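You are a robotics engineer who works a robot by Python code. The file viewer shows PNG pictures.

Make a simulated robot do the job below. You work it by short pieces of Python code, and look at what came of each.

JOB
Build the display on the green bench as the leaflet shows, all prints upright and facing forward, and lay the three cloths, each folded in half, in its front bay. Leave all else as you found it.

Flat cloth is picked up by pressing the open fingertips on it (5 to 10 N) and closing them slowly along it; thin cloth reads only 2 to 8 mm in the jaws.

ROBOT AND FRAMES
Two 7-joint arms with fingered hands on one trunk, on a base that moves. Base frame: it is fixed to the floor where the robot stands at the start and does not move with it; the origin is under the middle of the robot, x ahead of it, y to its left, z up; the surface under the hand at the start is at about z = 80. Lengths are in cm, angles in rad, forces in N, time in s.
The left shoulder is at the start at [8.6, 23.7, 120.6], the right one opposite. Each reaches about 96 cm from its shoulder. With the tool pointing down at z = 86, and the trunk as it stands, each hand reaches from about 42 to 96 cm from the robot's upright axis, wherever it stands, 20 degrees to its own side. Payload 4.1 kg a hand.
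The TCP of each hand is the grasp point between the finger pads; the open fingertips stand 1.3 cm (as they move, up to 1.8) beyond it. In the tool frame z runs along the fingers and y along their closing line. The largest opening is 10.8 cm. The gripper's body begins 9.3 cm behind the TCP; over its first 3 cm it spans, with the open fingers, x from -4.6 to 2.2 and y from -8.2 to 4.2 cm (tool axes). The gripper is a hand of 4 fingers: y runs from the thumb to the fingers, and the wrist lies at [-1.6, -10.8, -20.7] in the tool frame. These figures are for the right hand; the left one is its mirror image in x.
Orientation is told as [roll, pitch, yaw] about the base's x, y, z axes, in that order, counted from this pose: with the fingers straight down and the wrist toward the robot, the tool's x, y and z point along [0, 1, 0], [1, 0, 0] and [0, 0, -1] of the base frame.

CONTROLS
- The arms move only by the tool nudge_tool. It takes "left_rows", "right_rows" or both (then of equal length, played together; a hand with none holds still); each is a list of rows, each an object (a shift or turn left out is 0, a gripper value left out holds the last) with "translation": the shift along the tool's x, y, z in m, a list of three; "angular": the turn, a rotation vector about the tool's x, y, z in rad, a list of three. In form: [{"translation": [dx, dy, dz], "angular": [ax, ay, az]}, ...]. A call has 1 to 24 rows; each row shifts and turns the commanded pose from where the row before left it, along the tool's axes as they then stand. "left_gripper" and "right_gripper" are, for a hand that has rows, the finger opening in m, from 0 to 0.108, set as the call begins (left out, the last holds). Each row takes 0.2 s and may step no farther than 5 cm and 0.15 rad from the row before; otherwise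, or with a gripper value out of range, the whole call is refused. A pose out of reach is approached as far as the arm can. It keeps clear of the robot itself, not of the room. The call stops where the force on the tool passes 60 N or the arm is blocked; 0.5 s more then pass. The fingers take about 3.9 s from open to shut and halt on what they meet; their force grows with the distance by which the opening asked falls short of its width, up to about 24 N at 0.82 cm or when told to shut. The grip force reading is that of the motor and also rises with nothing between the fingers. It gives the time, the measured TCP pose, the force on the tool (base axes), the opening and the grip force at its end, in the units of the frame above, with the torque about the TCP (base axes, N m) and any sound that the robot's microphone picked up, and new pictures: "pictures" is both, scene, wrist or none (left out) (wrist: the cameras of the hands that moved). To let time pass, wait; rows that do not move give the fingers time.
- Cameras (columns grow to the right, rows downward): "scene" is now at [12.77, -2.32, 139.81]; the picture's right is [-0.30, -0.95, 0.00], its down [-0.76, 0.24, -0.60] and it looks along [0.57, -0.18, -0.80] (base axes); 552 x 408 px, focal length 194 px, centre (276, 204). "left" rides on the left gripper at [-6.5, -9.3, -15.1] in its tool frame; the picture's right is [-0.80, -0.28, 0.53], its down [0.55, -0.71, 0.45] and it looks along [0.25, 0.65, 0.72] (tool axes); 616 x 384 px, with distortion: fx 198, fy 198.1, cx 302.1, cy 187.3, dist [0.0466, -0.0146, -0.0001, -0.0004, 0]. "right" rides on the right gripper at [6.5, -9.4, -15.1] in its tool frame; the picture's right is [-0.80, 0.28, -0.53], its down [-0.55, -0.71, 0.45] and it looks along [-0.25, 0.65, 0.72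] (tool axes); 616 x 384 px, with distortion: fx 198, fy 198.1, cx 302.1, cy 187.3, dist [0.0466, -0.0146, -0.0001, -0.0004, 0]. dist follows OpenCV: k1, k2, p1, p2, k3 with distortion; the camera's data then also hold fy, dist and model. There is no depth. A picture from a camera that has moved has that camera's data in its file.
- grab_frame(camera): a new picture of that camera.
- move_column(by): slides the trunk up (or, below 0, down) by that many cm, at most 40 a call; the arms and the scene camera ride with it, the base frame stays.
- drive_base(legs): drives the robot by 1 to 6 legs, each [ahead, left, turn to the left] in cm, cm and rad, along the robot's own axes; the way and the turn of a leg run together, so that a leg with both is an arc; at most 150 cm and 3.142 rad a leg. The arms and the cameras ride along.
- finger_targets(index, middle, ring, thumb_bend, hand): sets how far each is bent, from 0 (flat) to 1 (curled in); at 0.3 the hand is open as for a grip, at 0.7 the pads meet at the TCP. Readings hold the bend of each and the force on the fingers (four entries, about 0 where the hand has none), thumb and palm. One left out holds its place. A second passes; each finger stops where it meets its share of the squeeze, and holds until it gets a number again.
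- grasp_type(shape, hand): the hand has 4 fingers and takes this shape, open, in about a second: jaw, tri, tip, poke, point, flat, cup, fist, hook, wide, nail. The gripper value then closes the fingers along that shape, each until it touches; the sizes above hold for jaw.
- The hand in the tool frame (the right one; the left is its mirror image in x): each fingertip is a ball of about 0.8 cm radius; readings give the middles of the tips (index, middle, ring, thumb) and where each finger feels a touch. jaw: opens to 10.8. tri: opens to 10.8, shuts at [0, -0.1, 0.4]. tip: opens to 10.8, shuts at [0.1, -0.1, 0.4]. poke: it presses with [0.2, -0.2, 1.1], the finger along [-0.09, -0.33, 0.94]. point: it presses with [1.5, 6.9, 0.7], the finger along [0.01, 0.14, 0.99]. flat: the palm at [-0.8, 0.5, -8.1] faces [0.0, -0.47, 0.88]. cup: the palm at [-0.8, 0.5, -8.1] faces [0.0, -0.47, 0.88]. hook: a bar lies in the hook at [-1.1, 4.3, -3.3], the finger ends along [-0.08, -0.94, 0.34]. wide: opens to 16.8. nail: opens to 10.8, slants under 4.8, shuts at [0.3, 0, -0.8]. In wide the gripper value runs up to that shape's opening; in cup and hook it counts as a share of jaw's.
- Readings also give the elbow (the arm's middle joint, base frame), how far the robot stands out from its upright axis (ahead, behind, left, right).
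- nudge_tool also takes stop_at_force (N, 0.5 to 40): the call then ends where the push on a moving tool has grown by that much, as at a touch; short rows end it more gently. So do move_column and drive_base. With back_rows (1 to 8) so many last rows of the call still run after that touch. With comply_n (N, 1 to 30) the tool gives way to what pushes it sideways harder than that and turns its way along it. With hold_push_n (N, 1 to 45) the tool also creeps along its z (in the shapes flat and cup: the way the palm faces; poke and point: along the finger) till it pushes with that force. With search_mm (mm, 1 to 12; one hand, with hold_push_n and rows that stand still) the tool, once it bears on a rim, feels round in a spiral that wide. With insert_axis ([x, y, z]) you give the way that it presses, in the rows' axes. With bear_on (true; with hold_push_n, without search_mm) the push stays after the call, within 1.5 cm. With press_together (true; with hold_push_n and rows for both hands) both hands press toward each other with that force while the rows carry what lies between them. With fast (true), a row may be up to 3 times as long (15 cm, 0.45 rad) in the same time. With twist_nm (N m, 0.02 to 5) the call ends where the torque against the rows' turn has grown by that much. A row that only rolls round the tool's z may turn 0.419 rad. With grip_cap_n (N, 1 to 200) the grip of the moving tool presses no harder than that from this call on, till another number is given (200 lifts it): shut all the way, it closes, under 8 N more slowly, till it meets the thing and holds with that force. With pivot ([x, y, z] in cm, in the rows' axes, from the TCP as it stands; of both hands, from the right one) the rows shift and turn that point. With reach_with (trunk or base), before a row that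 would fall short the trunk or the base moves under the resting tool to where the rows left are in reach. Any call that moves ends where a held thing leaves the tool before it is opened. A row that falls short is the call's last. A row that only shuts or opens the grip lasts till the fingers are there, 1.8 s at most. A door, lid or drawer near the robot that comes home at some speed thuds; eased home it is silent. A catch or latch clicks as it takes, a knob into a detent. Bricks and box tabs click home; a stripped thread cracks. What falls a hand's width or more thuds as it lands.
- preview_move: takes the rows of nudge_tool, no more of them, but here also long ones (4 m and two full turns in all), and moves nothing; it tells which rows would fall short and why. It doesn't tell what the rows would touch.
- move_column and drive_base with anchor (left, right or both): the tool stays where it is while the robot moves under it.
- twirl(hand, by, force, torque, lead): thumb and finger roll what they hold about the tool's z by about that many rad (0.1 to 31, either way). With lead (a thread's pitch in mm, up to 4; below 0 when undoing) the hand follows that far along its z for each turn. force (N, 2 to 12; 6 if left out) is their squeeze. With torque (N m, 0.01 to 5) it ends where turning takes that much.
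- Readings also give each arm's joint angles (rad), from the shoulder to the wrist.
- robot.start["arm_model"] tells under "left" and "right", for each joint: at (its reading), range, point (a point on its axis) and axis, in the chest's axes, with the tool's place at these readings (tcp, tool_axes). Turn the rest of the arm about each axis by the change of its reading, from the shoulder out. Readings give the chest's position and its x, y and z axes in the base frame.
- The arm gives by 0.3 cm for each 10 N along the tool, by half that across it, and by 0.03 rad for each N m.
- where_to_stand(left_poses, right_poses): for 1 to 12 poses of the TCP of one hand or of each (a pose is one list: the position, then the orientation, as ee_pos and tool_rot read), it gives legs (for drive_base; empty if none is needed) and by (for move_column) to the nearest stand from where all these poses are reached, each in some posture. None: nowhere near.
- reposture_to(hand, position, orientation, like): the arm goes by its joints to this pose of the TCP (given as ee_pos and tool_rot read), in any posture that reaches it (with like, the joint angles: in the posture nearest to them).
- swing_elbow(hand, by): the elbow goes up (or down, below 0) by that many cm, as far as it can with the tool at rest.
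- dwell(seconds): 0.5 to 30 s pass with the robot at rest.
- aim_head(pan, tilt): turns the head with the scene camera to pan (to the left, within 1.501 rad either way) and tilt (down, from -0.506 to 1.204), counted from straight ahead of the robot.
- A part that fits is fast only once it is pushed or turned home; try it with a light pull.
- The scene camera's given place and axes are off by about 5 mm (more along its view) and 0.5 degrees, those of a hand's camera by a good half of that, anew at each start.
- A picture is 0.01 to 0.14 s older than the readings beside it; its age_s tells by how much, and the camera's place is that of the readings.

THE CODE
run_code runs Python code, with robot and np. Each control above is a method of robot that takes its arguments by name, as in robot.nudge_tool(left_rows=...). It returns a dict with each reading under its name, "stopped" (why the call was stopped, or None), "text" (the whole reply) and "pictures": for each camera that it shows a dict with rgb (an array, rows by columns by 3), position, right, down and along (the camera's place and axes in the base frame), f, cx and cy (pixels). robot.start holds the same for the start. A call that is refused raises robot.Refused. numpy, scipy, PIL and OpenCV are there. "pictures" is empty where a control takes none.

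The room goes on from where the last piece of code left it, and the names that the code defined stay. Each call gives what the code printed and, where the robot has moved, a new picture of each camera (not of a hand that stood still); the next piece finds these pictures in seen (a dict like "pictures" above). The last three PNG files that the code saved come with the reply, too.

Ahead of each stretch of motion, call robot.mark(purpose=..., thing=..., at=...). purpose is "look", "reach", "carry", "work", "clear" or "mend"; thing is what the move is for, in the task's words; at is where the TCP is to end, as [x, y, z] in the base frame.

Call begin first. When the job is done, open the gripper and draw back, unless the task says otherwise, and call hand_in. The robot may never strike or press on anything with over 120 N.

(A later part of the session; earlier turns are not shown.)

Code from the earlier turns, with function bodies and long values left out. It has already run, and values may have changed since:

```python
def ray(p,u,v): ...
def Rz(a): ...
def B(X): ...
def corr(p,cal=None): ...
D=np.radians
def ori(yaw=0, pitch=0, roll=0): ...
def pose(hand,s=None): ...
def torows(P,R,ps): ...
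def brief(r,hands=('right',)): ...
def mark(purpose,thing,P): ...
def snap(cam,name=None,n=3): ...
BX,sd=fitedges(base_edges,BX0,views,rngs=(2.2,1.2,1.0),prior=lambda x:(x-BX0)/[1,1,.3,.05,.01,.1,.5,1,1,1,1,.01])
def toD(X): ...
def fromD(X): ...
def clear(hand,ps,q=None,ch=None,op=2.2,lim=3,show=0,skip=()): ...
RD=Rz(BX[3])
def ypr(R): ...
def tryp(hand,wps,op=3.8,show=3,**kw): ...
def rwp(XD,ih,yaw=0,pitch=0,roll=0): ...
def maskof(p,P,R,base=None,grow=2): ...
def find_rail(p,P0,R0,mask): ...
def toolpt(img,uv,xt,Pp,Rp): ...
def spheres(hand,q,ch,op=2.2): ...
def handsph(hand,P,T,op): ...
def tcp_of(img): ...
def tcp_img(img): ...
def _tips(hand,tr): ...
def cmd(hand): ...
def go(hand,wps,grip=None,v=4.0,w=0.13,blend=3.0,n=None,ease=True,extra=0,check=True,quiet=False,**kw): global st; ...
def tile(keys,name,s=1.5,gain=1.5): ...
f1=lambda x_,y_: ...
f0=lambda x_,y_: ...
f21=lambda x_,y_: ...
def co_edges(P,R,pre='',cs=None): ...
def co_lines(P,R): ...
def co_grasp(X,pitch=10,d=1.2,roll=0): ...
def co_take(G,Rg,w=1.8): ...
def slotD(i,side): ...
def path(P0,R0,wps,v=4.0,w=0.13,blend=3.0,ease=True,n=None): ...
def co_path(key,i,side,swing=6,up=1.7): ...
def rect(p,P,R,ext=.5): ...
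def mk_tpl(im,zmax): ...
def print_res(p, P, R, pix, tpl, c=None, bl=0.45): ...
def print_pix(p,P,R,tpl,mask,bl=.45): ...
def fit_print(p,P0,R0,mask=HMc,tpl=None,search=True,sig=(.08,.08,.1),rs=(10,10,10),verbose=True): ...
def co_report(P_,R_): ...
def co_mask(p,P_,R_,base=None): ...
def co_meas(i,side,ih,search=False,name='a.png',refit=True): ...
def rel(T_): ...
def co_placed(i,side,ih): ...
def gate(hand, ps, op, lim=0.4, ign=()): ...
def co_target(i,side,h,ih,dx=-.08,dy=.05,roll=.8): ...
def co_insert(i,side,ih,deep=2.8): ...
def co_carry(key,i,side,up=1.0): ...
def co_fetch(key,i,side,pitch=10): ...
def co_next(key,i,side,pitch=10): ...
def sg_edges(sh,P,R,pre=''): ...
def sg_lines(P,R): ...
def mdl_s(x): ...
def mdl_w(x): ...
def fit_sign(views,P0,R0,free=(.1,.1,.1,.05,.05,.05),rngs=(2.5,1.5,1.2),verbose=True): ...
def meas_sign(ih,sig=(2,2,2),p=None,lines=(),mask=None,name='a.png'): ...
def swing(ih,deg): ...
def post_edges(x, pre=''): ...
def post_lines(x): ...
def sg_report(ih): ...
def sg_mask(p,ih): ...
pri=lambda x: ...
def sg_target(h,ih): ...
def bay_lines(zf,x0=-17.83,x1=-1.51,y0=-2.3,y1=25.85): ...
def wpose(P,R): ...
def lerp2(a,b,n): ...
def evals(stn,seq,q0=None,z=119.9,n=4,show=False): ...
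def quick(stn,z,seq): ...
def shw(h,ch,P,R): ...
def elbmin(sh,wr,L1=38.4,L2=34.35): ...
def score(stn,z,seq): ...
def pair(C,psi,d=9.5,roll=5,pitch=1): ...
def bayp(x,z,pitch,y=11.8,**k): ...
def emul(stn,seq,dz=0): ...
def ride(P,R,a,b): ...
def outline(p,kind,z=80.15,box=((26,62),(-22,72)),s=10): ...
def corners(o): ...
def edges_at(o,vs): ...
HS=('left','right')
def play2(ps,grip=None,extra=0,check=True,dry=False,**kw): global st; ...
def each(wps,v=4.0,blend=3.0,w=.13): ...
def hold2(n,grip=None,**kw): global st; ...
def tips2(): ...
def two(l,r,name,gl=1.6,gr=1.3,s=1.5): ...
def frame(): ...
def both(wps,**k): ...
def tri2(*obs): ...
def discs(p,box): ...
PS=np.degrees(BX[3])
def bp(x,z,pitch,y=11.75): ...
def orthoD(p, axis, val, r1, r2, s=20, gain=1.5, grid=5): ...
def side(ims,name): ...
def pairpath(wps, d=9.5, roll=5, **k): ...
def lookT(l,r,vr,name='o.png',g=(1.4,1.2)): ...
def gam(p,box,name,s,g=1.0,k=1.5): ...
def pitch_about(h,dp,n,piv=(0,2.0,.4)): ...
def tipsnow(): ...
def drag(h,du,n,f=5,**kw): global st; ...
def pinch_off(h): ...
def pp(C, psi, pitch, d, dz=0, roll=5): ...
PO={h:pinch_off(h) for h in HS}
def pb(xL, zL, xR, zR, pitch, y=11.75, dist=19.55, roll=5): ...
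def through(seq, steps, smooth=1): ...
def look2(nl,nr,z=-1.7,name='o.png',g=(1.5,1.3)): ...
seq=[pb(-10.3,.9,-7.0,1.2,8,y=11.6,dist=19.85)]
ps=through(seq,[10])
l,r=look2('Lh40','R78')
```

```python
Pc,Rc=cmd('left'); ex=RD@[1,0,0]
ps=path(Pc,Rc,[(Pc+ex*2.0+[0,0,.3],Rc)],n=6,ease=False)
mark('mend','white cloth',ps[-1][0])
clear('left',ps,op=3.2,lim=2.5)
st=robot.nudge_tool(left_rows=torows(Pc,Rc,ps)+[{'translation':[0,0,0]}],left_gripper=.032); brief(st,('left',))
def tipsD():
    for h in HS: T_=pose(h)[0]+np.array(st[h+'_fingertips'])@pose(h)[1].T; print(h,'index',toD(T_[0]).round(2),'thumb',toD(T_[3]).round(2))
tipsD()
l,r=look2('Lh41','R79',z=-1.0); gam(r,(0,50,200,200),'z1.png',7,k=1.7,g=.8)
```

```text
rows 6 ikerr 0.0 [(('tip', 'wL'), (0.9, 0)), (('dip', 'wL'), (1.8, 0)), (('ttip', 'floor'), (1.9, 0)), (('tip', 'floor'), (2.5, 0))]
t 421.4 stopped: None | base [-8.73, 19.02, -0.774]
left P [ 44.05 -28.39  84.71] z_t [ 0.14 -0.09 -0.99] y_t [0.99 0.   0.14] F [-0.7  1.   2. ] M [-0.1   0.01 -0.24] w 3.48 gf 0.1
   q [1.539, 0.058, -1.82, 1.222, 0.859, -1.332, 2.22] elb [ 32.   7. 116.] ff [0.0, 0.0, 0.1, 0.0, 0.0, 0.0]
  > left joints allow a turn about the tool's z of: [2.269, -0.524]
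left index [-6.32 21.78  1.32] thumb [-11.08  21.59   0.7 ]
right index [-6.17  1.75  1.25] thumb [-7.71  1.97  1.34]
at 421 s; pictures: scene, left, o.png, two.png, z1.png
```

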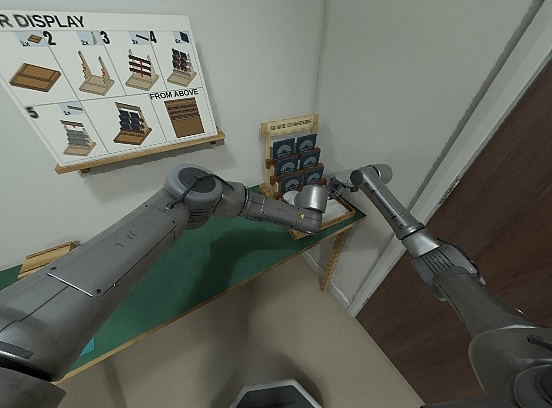

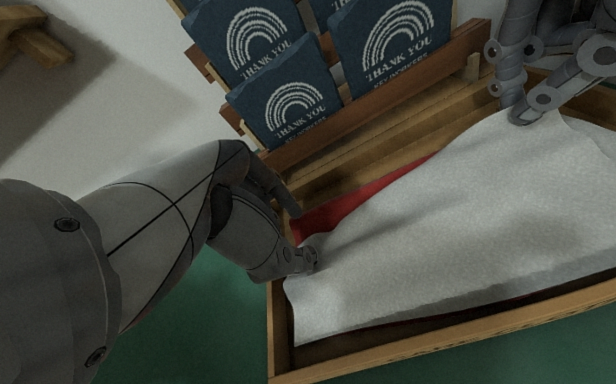

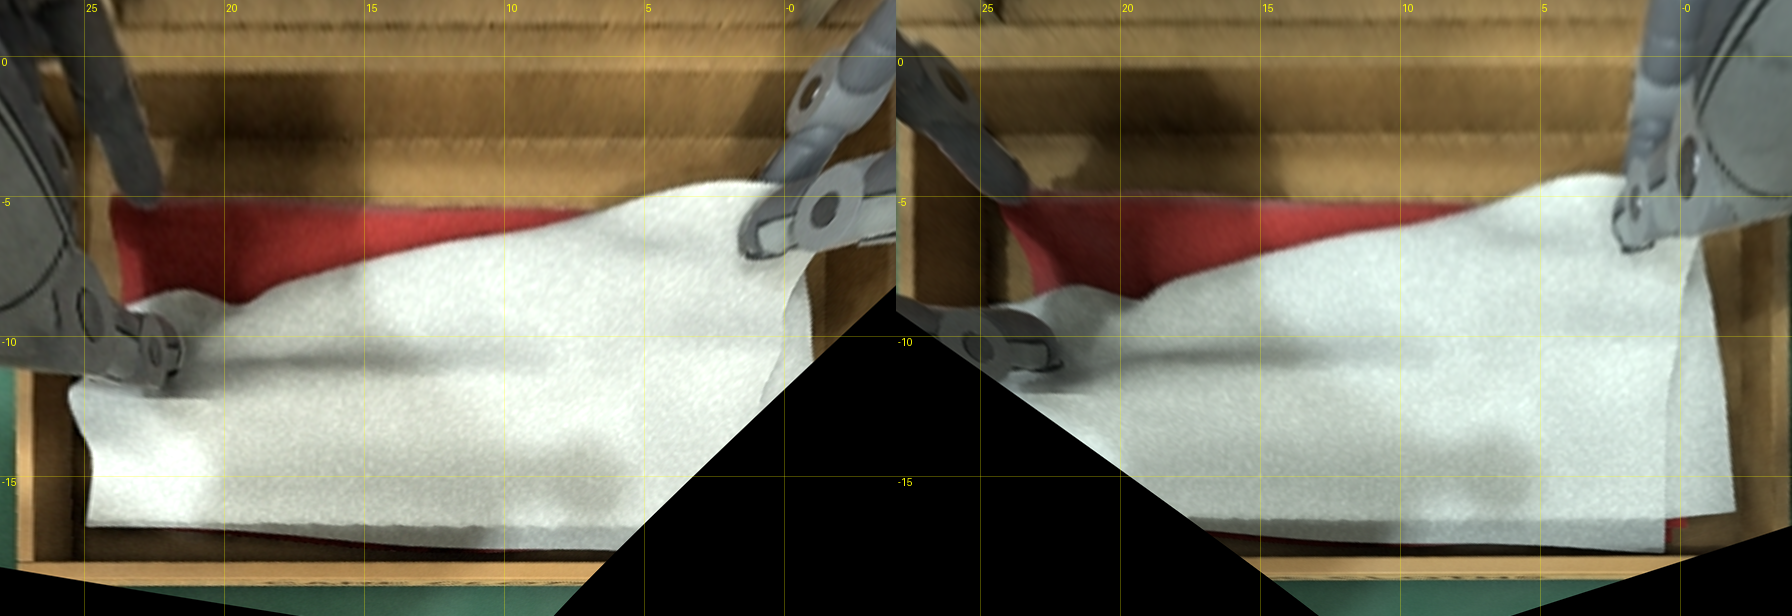

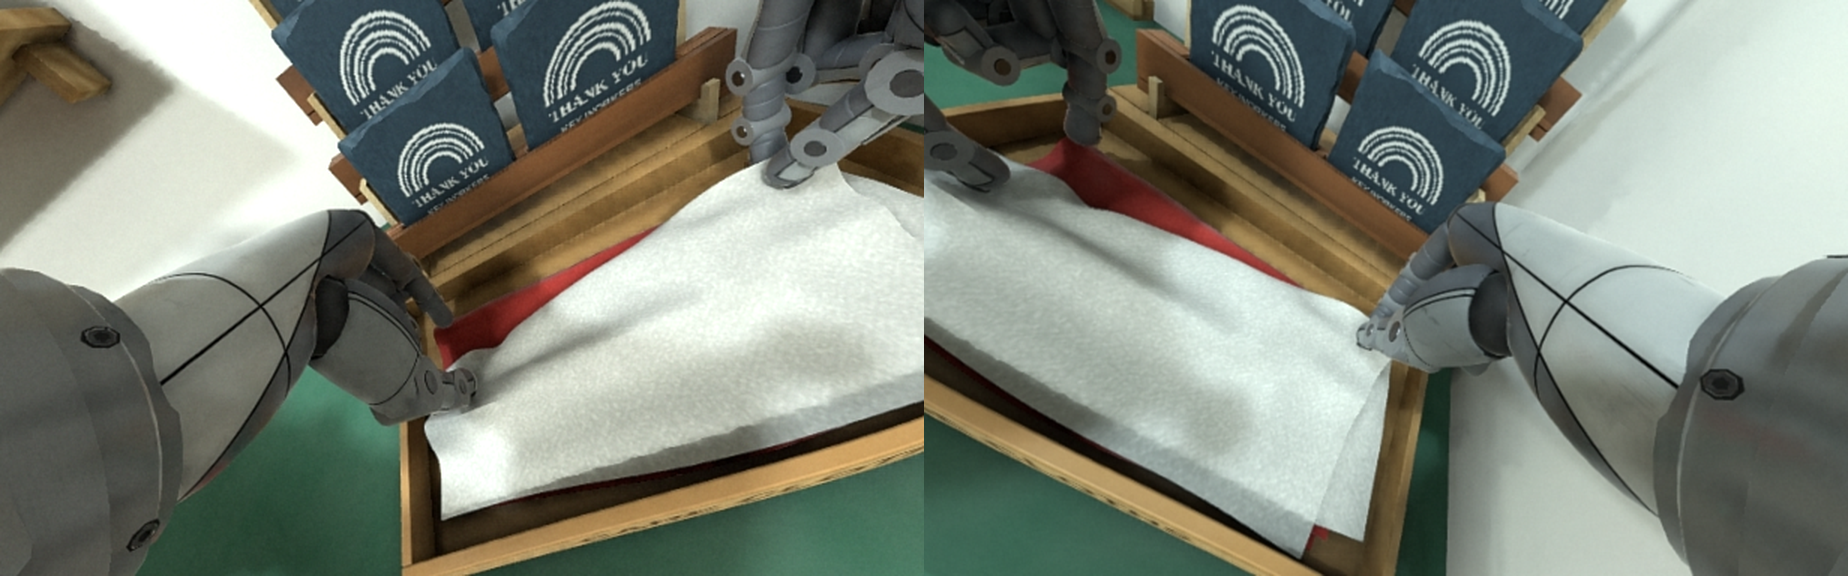

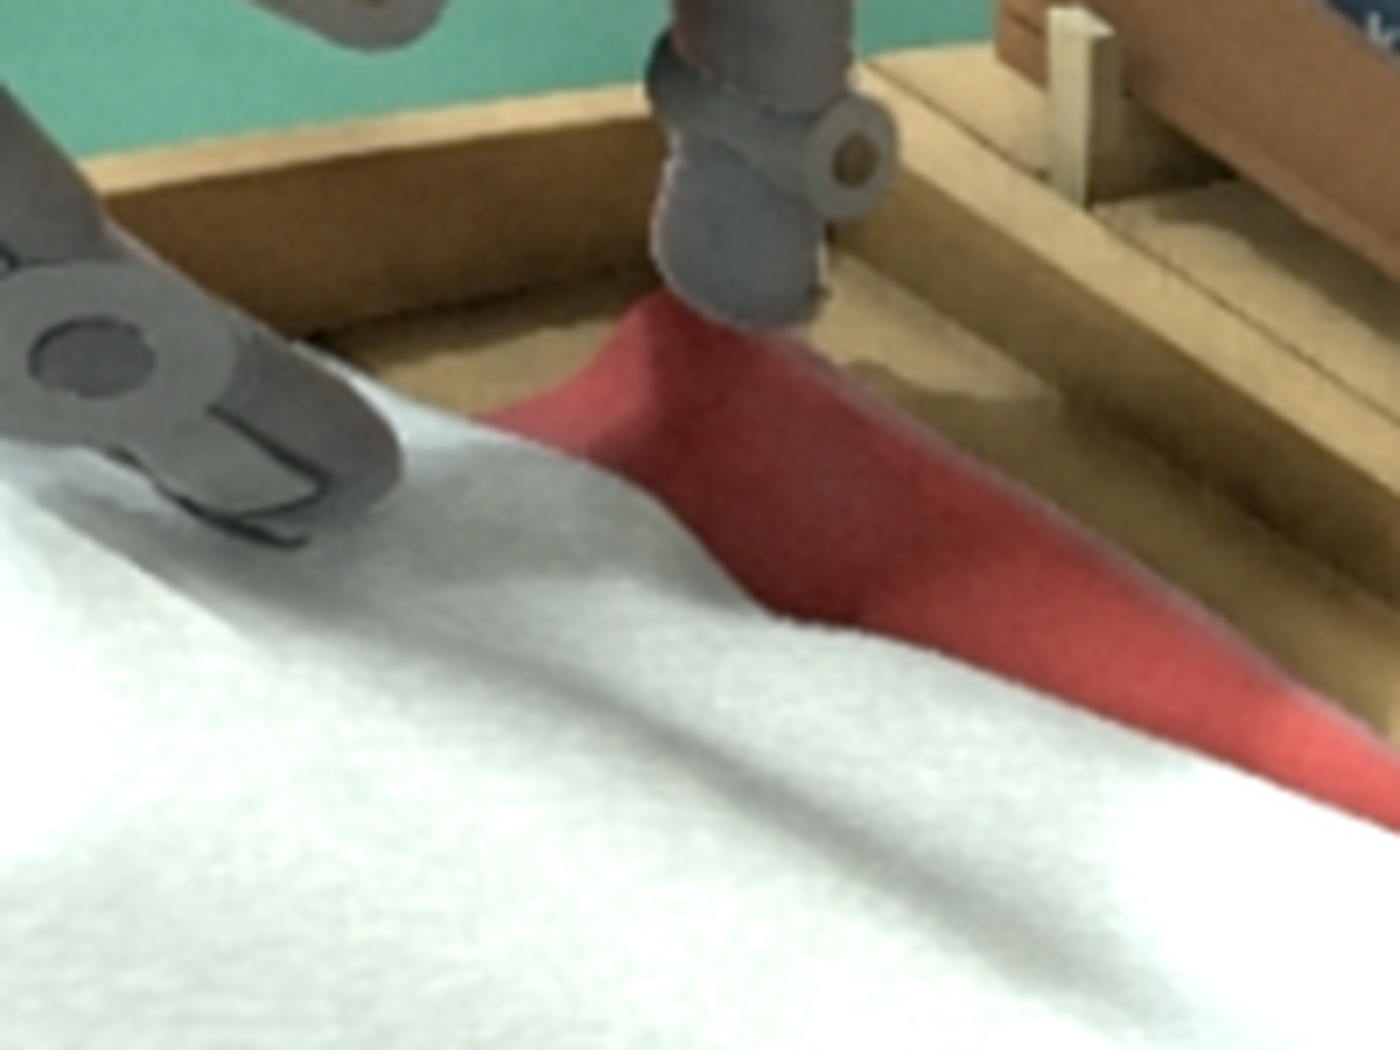

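```python
l,r=look2('Lh42','R80',z=-0.7)
tipsD()
s=snap('scene','S_w1'); print(s['rgb'].shape)
print(PO)
for h in HS: print(h,toD(pose(h)[0]).round(2),np.round(ypr(pose(h)[1]),1),toD(cmd(h)[0]).round(2), st[h+'_fingertips'])
print(st['text'])
```

```text
left index [-6.32 21.78  1.32] thumb [-11.08  21.59   0.7 ]
right index [-6.17  1.75  1.25] thumb [-7.71  1.97  1.34]
(408, 552, 3)
{'left': array([-0.22,  0.44,  0.2 ]), 'right': array([0.15, 1.21, 0.23])}
left [-8.77 21.59  1.35] [ 0.2  8.  -5.2] [-8.78 21.58  1.34] [[0.03, 2.43, 0.37], [0.93, -0.54, -5.12], [2.7, -0.78, -6.0], [0.21, -2.37, 0.3]]
right [-8.2   1.51  1.3 ] [0.1 8.  5.2] [-8.15  1.53  1.28] [[0.05, 2.01, 0.34], [-0.91, -0.18, -6.45], [-2.75, -0.41, -7.09], [0.42, 0.52, 0.07]]
time: 421.4
left_ee_pos: [31.35, -41.99, 84.71]
left_tool_rot: [-0.091, -0.14, -0.353]
left_wrist_force: [-0.3, 1.2, 2.0]
left_moment: [-0.09, 0.04, -0.24]
left_width: 3.48
left_grip_force: 0.1
left_shape: tip
left_bend: [0.57, 0.93, 0.95, 0.58]
left_finger forces: [0.0, 0.0, 0.1, 0.0, 0.0, 0.0]
left_fingertips: [[0.03, 2.43, 0.37], [0.93, -0.54, -5.12], [2.7, -0.78, -6.0], [0.21, -2.37, 0.3]]
left_joint angles: [1.539, 0.058, -1.82, 1.222, 0.859, -1.332, 2.22]
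left_elbow: [32.4, -4.3, 116.4]
right_ee_pos: [23.43, -60.45, 84.66]
right_tool_rot: [0.091, -0.14, -0.356]
right_wrist_force: [-0.9, 1.5, 0.2]
right_moment: [-0.15, -0.13, -0.11]
right_width: 0.78
right_grip_force: 15.2
right_shape: tip
right_bend: [0.61, 1.0, 1.0, 0.7]
right_finger forces: [0.0, 0.0, 0.0, 0.0, 0.0, 0.0]
right_fingertips: [[0.05, 2.01, 0.34], [-0.91, -0.18, -6.45], [-2.75, -0.41, -7.09], [0.42, 0.52, 0.07]]
right_joint angles: [0.67, 0.658, -0.298, 1.335, 0.983, -1.059, -0.136]
right_elbow: [-15.6, -35.5, 98.7]
left joints allow a turn about the tool's z of: [2.269, -0.524]
trunk travel left (down, up): [-70.4, 23.6]
robot x, y, heading: [-8.73, 19.02, -0.774]
stands out: [83.0, 29.0, 31.0, 52.0]
chest position: [-8.44, 18.31, 119.77]
chest axes: [[0.7129, -0.7012, -0.0049], [0.7013, 0.7129, 0.0021], [0.002, -0.0049, 1.0]]
head pan, tilt: [-0.12, 0.721]
at 421 s; pictures: scene, o.png, two.png
```

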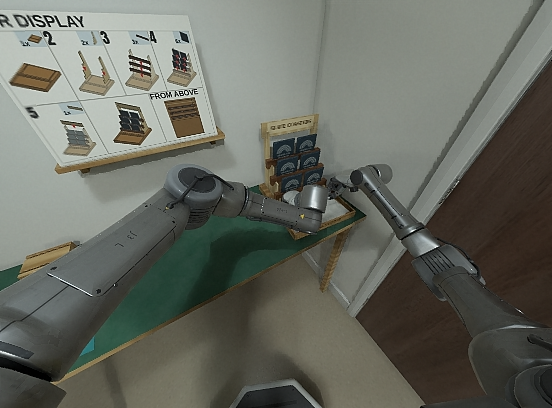

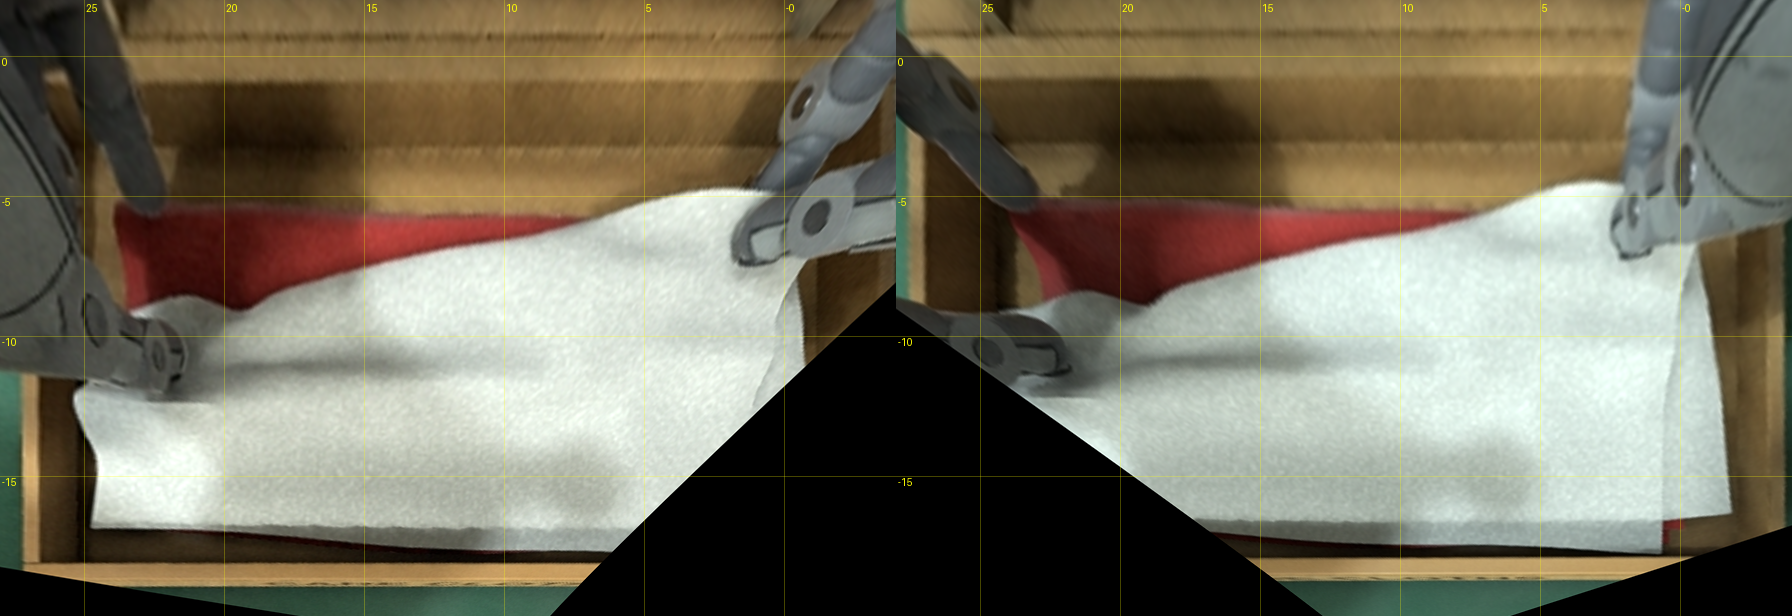

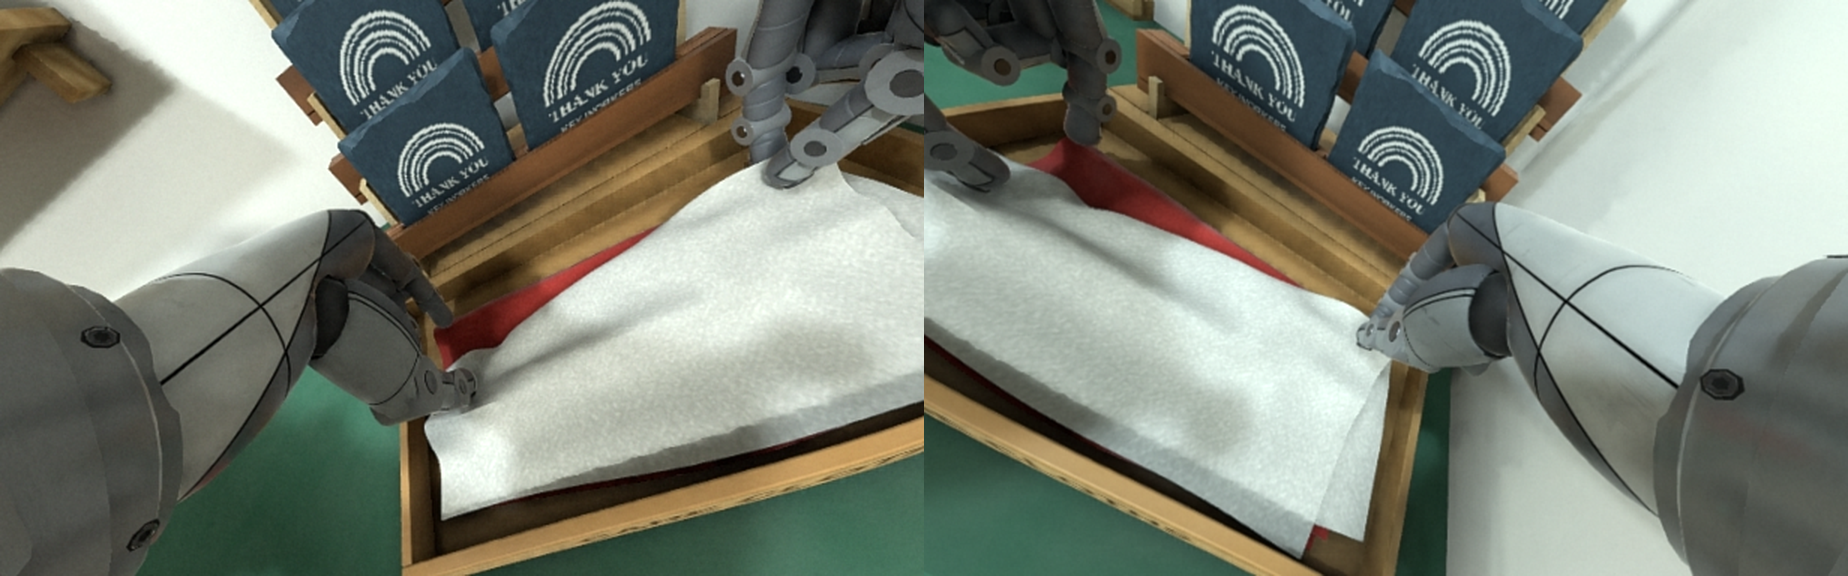

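```python
gam(l,(250,180,430,360),'a.png',6,1.0,1.4)
gam(r,(0,70,180,220),'b.png',6,1.0,1.2)
```

```text
at 421 s; pictures: a.png, b.png
```

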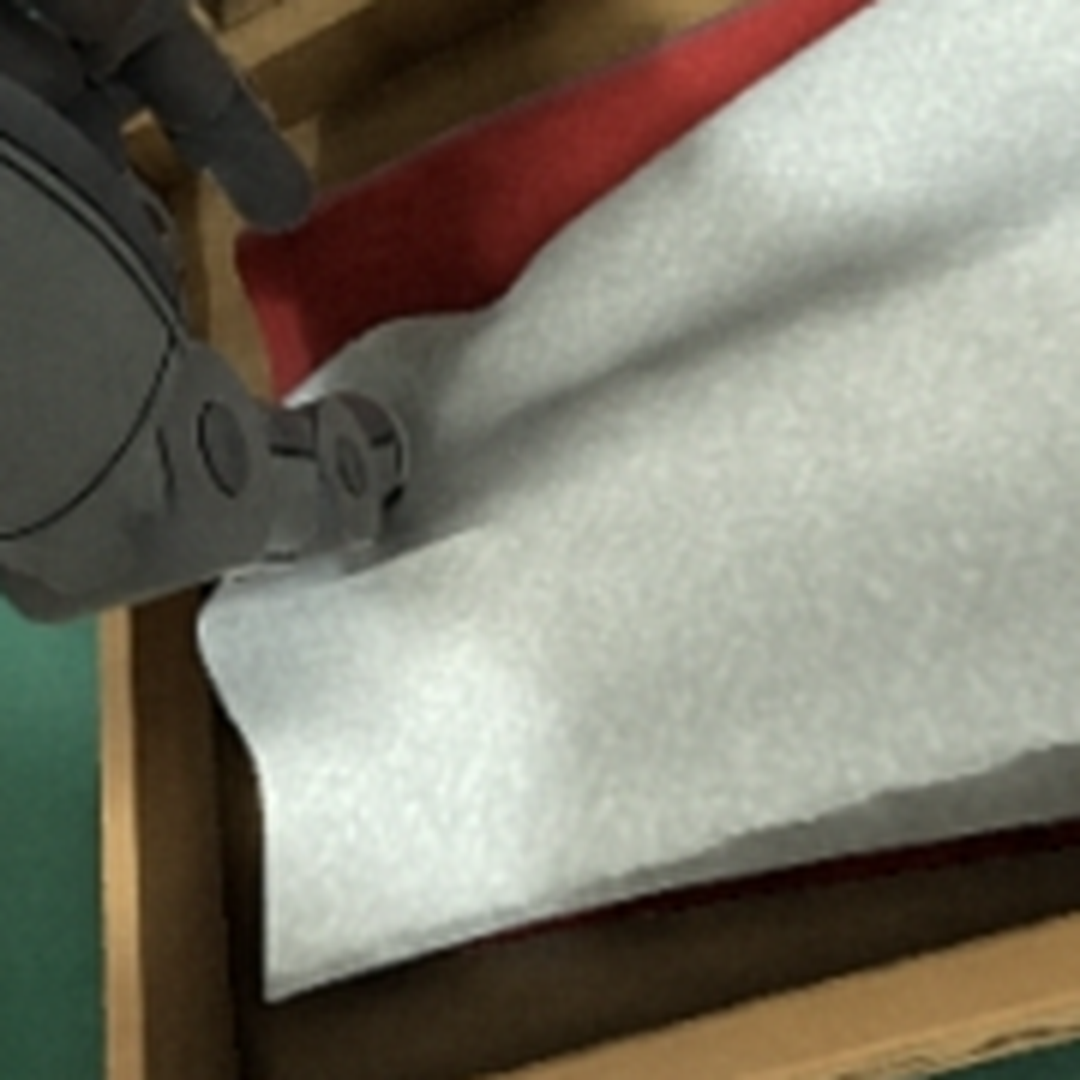

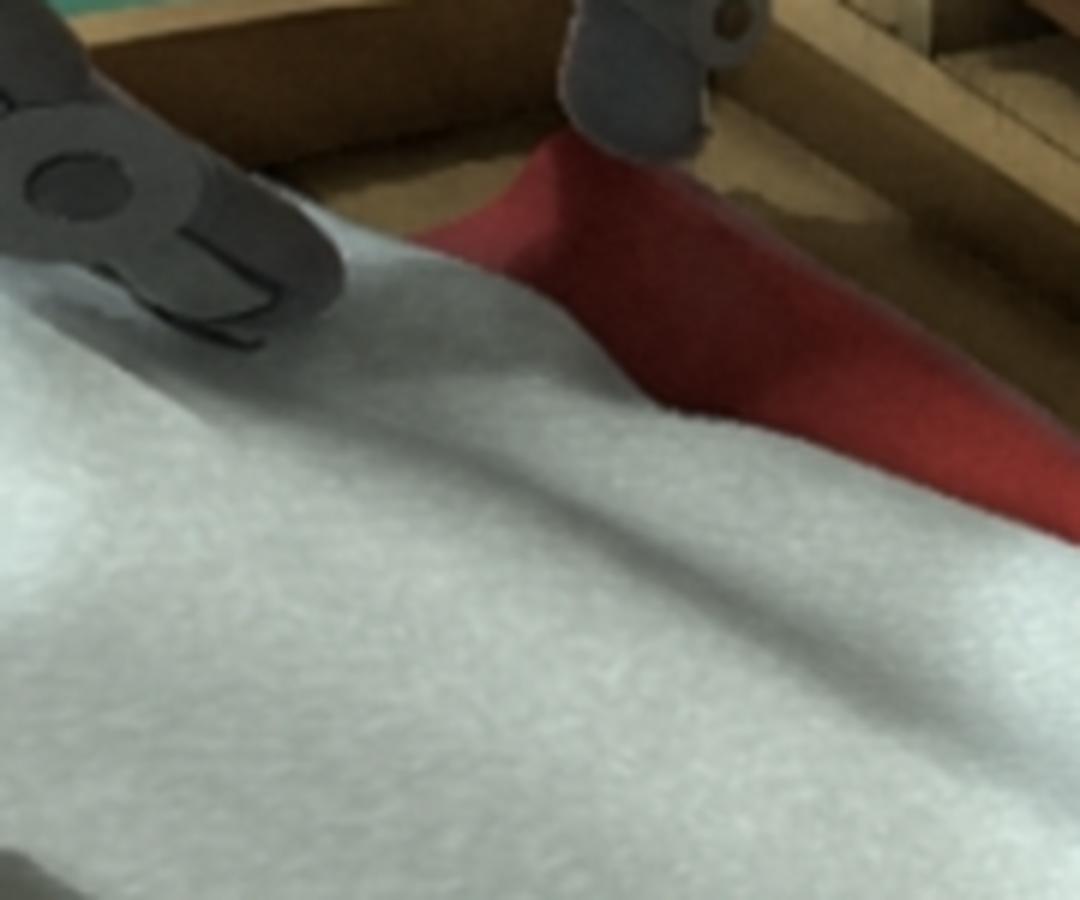

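```python
A=lambda x,y:(l,(250+x/6-.5,180+y/6-.5)); Bq=lambda x,y:(r,(x/6-.5,70+y/6-.5))
for nm,a,b in [('kink',A(497,305),Bq(660,405)),('humpend',A(490,527),Bq(235,432)),('redcorner',A(240,235),Bq(555,135)),('bulge',A(390,325),Bq(500,278))]:
    X,e=tri2(a,b); print(nm,toD(X).round(2),e)
print(toD(B(l['position'])),toD(B(r['position'])))
def rayD(p,px,z):
    c=corr(p); d=ray(c,*px); o=c['position']; t=(z+BX[2]-o[2])/d[2]; return toD(B(o+t*d)).round(2)
for nm,a in [('bulge',A(390,325)),('bulge l',A(290,400)),('hump edge',A(200,620)),('corner',A(270,1000))]:
    print(nm,[rayD(*a,z).tolist() for z in (-1.5,-.5,.5)])
for nm,a in [('bulge',Bq(500,278)),('bulge l',Bq(265,178)),('bulge m',Bq(410,245)),('hump',Bq(0,290))]:
    print(nm,[rayD(*a,z).tolist() for z in (-1.5,-.5,.5)])
```

```text
kink [-8.75 19.37 -1.12] [0.1, 0.1]
humpend [-12.54  20.21  -0.2 ] [0.14, 0.14]
redcorner [-6.13 23.33 -0.05] [0.2, 0.2]
bulge [-9.18 20.83  0.17] [0.06, 0.06]
[-19.78  15.63  15.5 ] [-19.94   5.83  15.49]
bulge [[-8.07, 21.43, -1.5], [-8.78, 21.07, -0.5], [-9.48, 20.71, 0.5]]
bulge l [[-8.63, 23.6, -1.5], [-9.3, 23.12, -0.5], [-9.97, 22.63, 0.5]]
hump edge [[-11.7, 25.8, -1.5], [-12.2, 25.19, -0.5], [-12.69, 24.57, 0.5]]
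corner [[-16.7, 25.16, -1.5], [-16.9, 24.58, -0.5], [-17.1, 24.0, 0.5]]
bulge [[-7.95, 22.51, -1.5], [-8.65, 21.53, -0.5], [-9.34, 20.55, 0.5]]
bulge l [[-8.58, 25.12, -1.5], [-9.24, 23.98, -0.5], [-9.89, 22.84, 0.5]]
bulge m [[-8.27, 23.44, -1.5], [-8.95, 22.41, -0.5], [-9.62, 21.37, 0.5]]
hump [[-11.79, 24.39, -1.5], [-12.26, 23.3, -0.5], [-12.72, 22.21, 0.5]]
at 421 s; pictures: none, as the robot has not moved
```

```python
def tipPose(h,mid,pitch,off,yaw=0,roll=5):
    m=1 if h=='left' else -1; R=ori(PS+yaw,pitch,-m*roll); return fromD(mid)-R@np.array(off),R
P1,R1=tipPose('left',(-9.1,21.7,0.33),-1,(0.1,0.05,0.35))
Pc,Rc=cmd('left')
ps=path(Pc,Rc,[(Pc*0.5+P1*0.5+[0,0,.35],ori(PS,2,-5)),(P1,R1)],n=5)
clear('left',ps,op=2.2,lim=3)
print(toD(P1),robot.preview_move(left_rows=torows(Pc,Rc,ps))['text'])
```

```text
rows 5 ikerr 0.0 [(('tip', 'wL'), (0.6, 4)), (('dip', 'wL'), (1.0, 4)), (('tip', 'floor'), (1.7, 4)), (('mid', 'wL'), (1.8, 4)), (('ttip', 'floor'), (1.9, 4)), (('dip', 'floor'), (2.6, 4)), (('pip', 'wL'), (2.6, 4)), (('tip', 'table'), (2.8, 4)), (('ttip', 'table'), (3.0, 4))]
[-9.14 21.63  0.69] every row is in reach
left fingertips at the last pose, as now bent (base frame): [[33.2, -42.8, 83.6], [31.2, -40.4, 89.1], [31.8, -38.6, 89.8], [28.9, -40.6, 83.8]]
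at 421 s; pictures: scene
```

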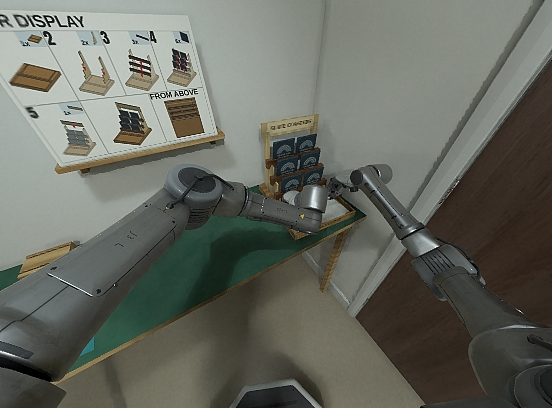

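```python
mark('mend','white cloth',P1)
st=robot.nudge_tool(left_rows=torows(Pc,Rc,ps),left_gripper=0.020); brief(st,HS); tipsD()
l,r=look2('Lh43','R81',z=-0.7)
gam(r,(0,70,180,220),'b.png',6,1.0,1.2)
```

```text
t 422.9 stopped: None | base [-8.73, 19.02, -0.774]
left P [ 43.71 -28.34  84.06] z_t [-0.02 -0.09 -1.  ] y_t [ 1.   -0.08 -0.01] F [-1.   1.   1.4] M [-0.   -0.04  0.06] w 1.7 gf 0.0
   q [1.522, 0.105, -1.758, 1.222, 0.948, -1.222, 2.063] elb [ 33.   9. 116.] ff [0.1, 0.1, 0.0, 0.1, 0.1, 0.1]
right P [ 43.08 -48.45  84.66] z_t [ 0.14  0.09 -0.99] y_t [0.99 0.   0.14] F [-1.2  1.2  0.8] M [-0.09 -0.08 -0.08] w 0.78 gf 14.5
   q [0.67, 0.658, -0.298, 1.335, 0.983, -1.059, -0.136] elb [ -2. -39.  99.] ff [0.0, 0.1, 0.0, 0.0, 0.0, 0.0]
  > left joints allow a turn about the tool's z of: [1.92, -0.524]
left index [-7.62 21.49  0.33] thumb [-10.55  21.54   0.45]
right index [-6.17  1.75  1.25] thumb [-7.71  1.97  1.34]
at 423 s; pictures: scene, left, o.png, two.png, b.png
```

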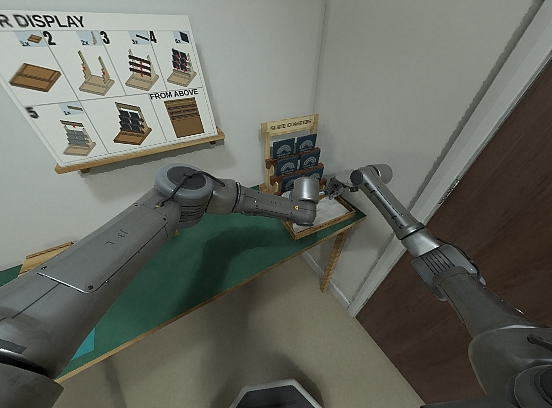

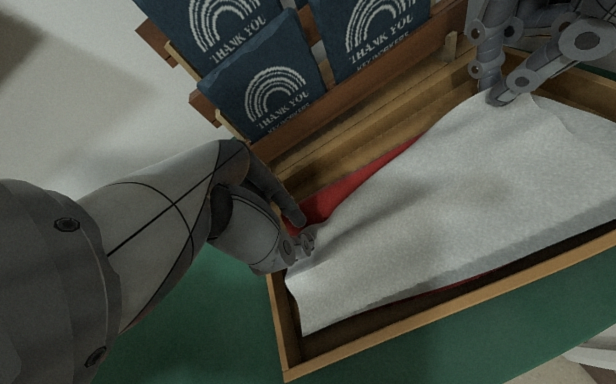

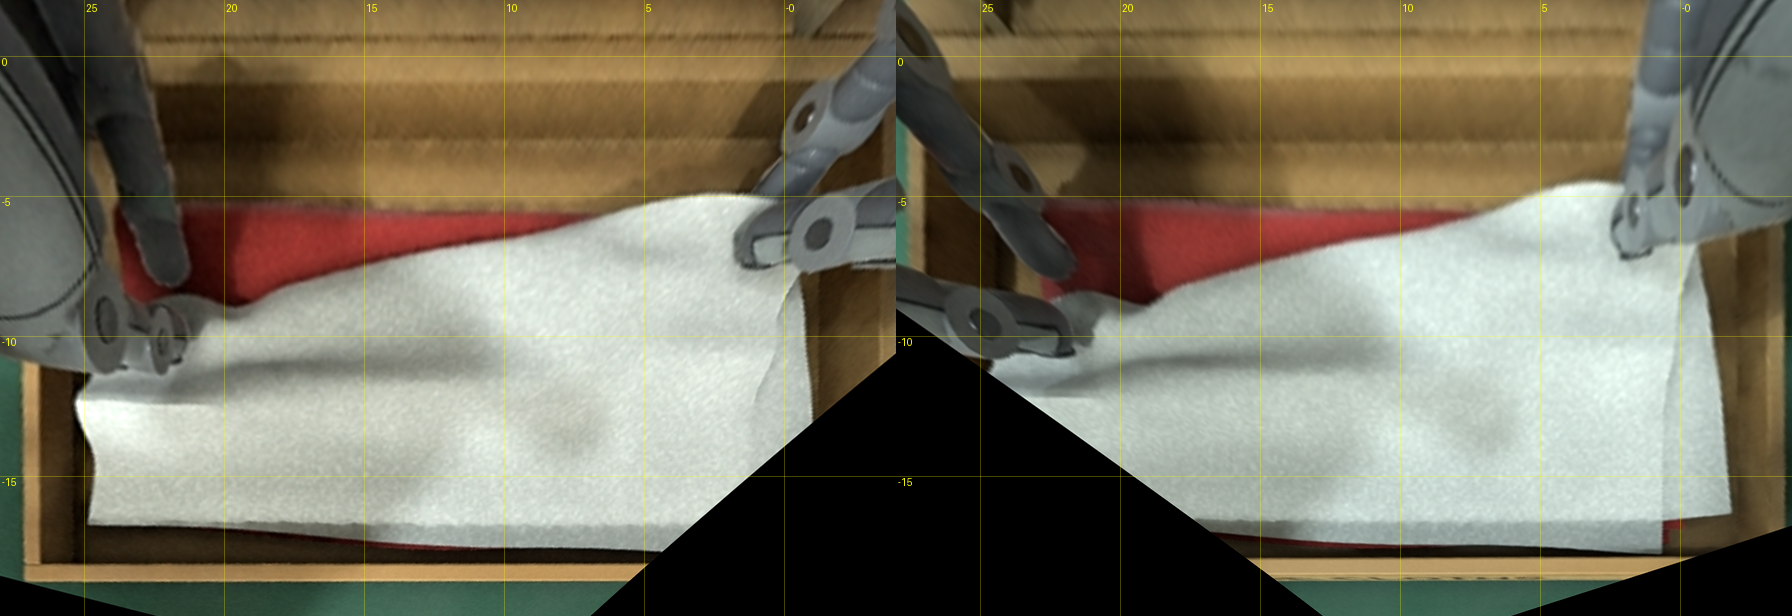

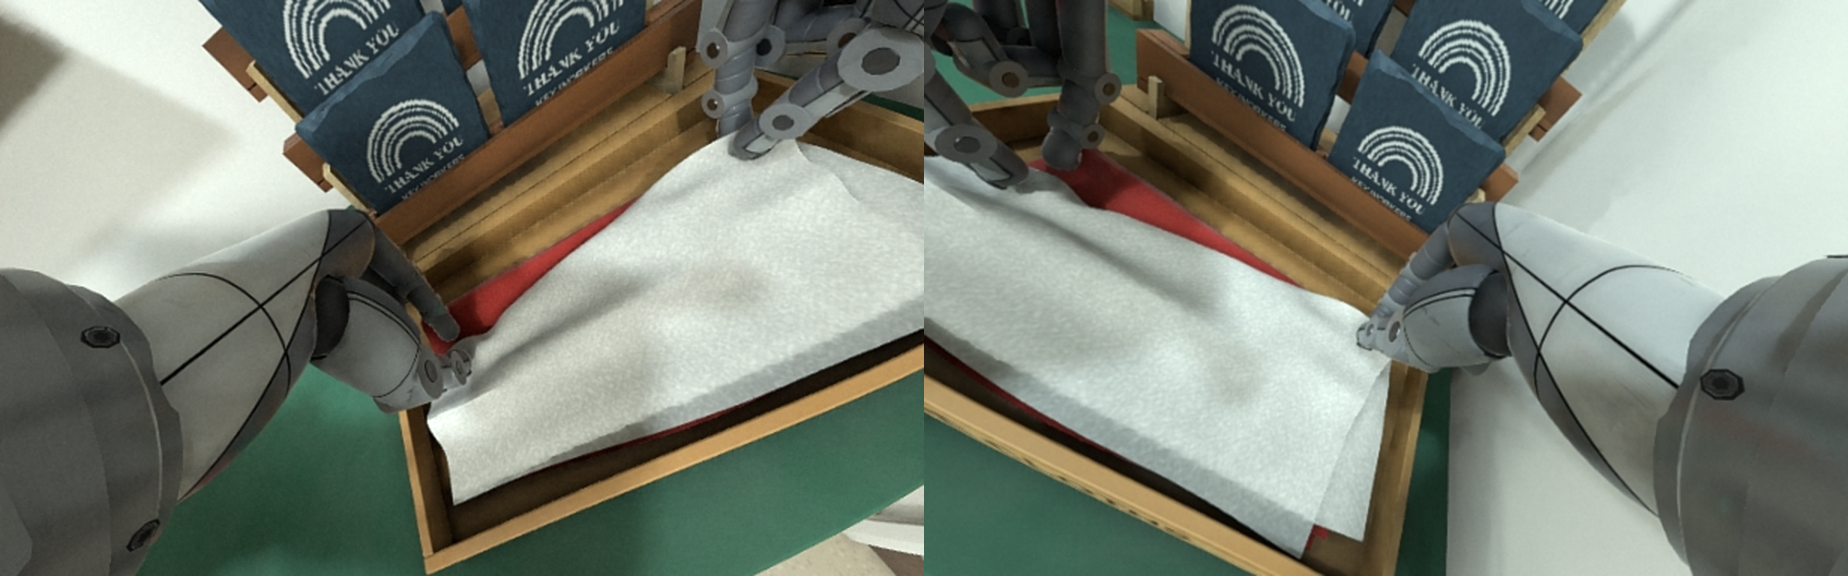

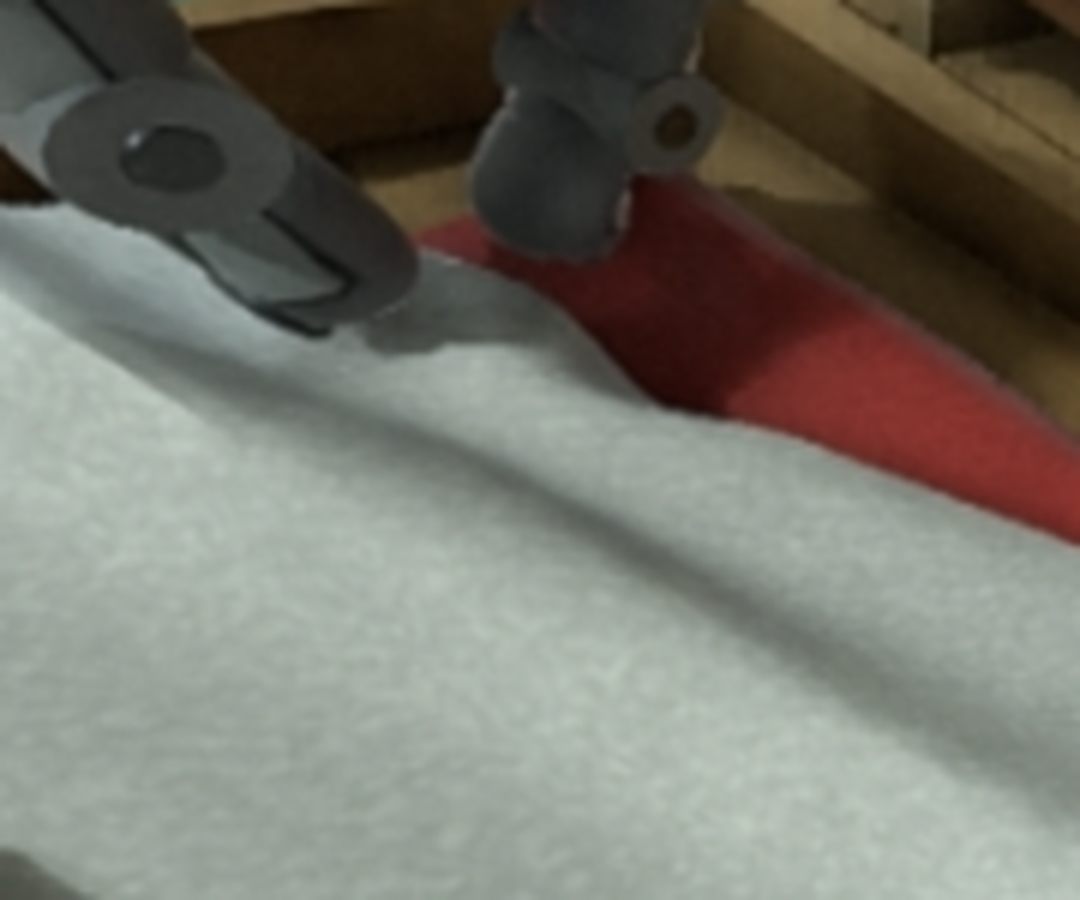

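```python
Pc,Rc=cmd('left'); P2=Pc+np.array([0,0,-.62])+Rz(D(PS))@[-.1,0.15,0]
ps=path(Pc,Rc,[(P2,Rc)],n=2)
st=robot.nudge_tool(left_rows=torows(Pc,Rc,ps)); brief(st,HS); tipsD()
l,r=look2('Lh44','R82',z=-0.7)
gam(r,(0,70,180,220),'b.png',6,1.0,1.2); gam(l,(250,170,430,350),'a.png',6,1.0,1.4)
```

```text
t 423.9 stopped: None | base [-8.73, 19.02, -0.774]
left P [ 43.65 -28.16  83.44] z_t [-0.02 -0.09 -1.  ] y_t [ 1.   -0.08 -0.01] F [-1.   1.9  0.8] M [-0.09 -0.14 -0.05] w 1.92 gf 0.0
   q [1.511, 0.103, -1.763, 1.222, 0.937, -1.218, 2.068] elb [ 33.   9. 116.] ff [0.0, 0.0, 0.0, 0.1, 0.0, 0.0]
right P [ 43.08 -48.45  84.66] z_t [ 0.14  0.09 -0.99] y_t [0.99 0.   0.14] F [-1.3  1.1  0.7] M [-0.09 -0.09 -0.08] w 0.78 gf 15.4
   q [0.67, 0.658, -0.298, 1.335, 0.983, -1.059, -0.136] elb [ -2. -39.  99.] ff [0.0, 0.0, 0.1, 0.0, 0.0, 0.0]
  > left joints allow a turn about the tool's z of: [1.92, -0.524]
left index [-7.45 21.68 -0.33] thumb [-10.96  21.86  -0.19]
right index [-6.17  1.75  1.25] thumb [-7.71  1.97  1.34]
at 424 s; pictures: scene, left, two.png, b.png, a.png
```

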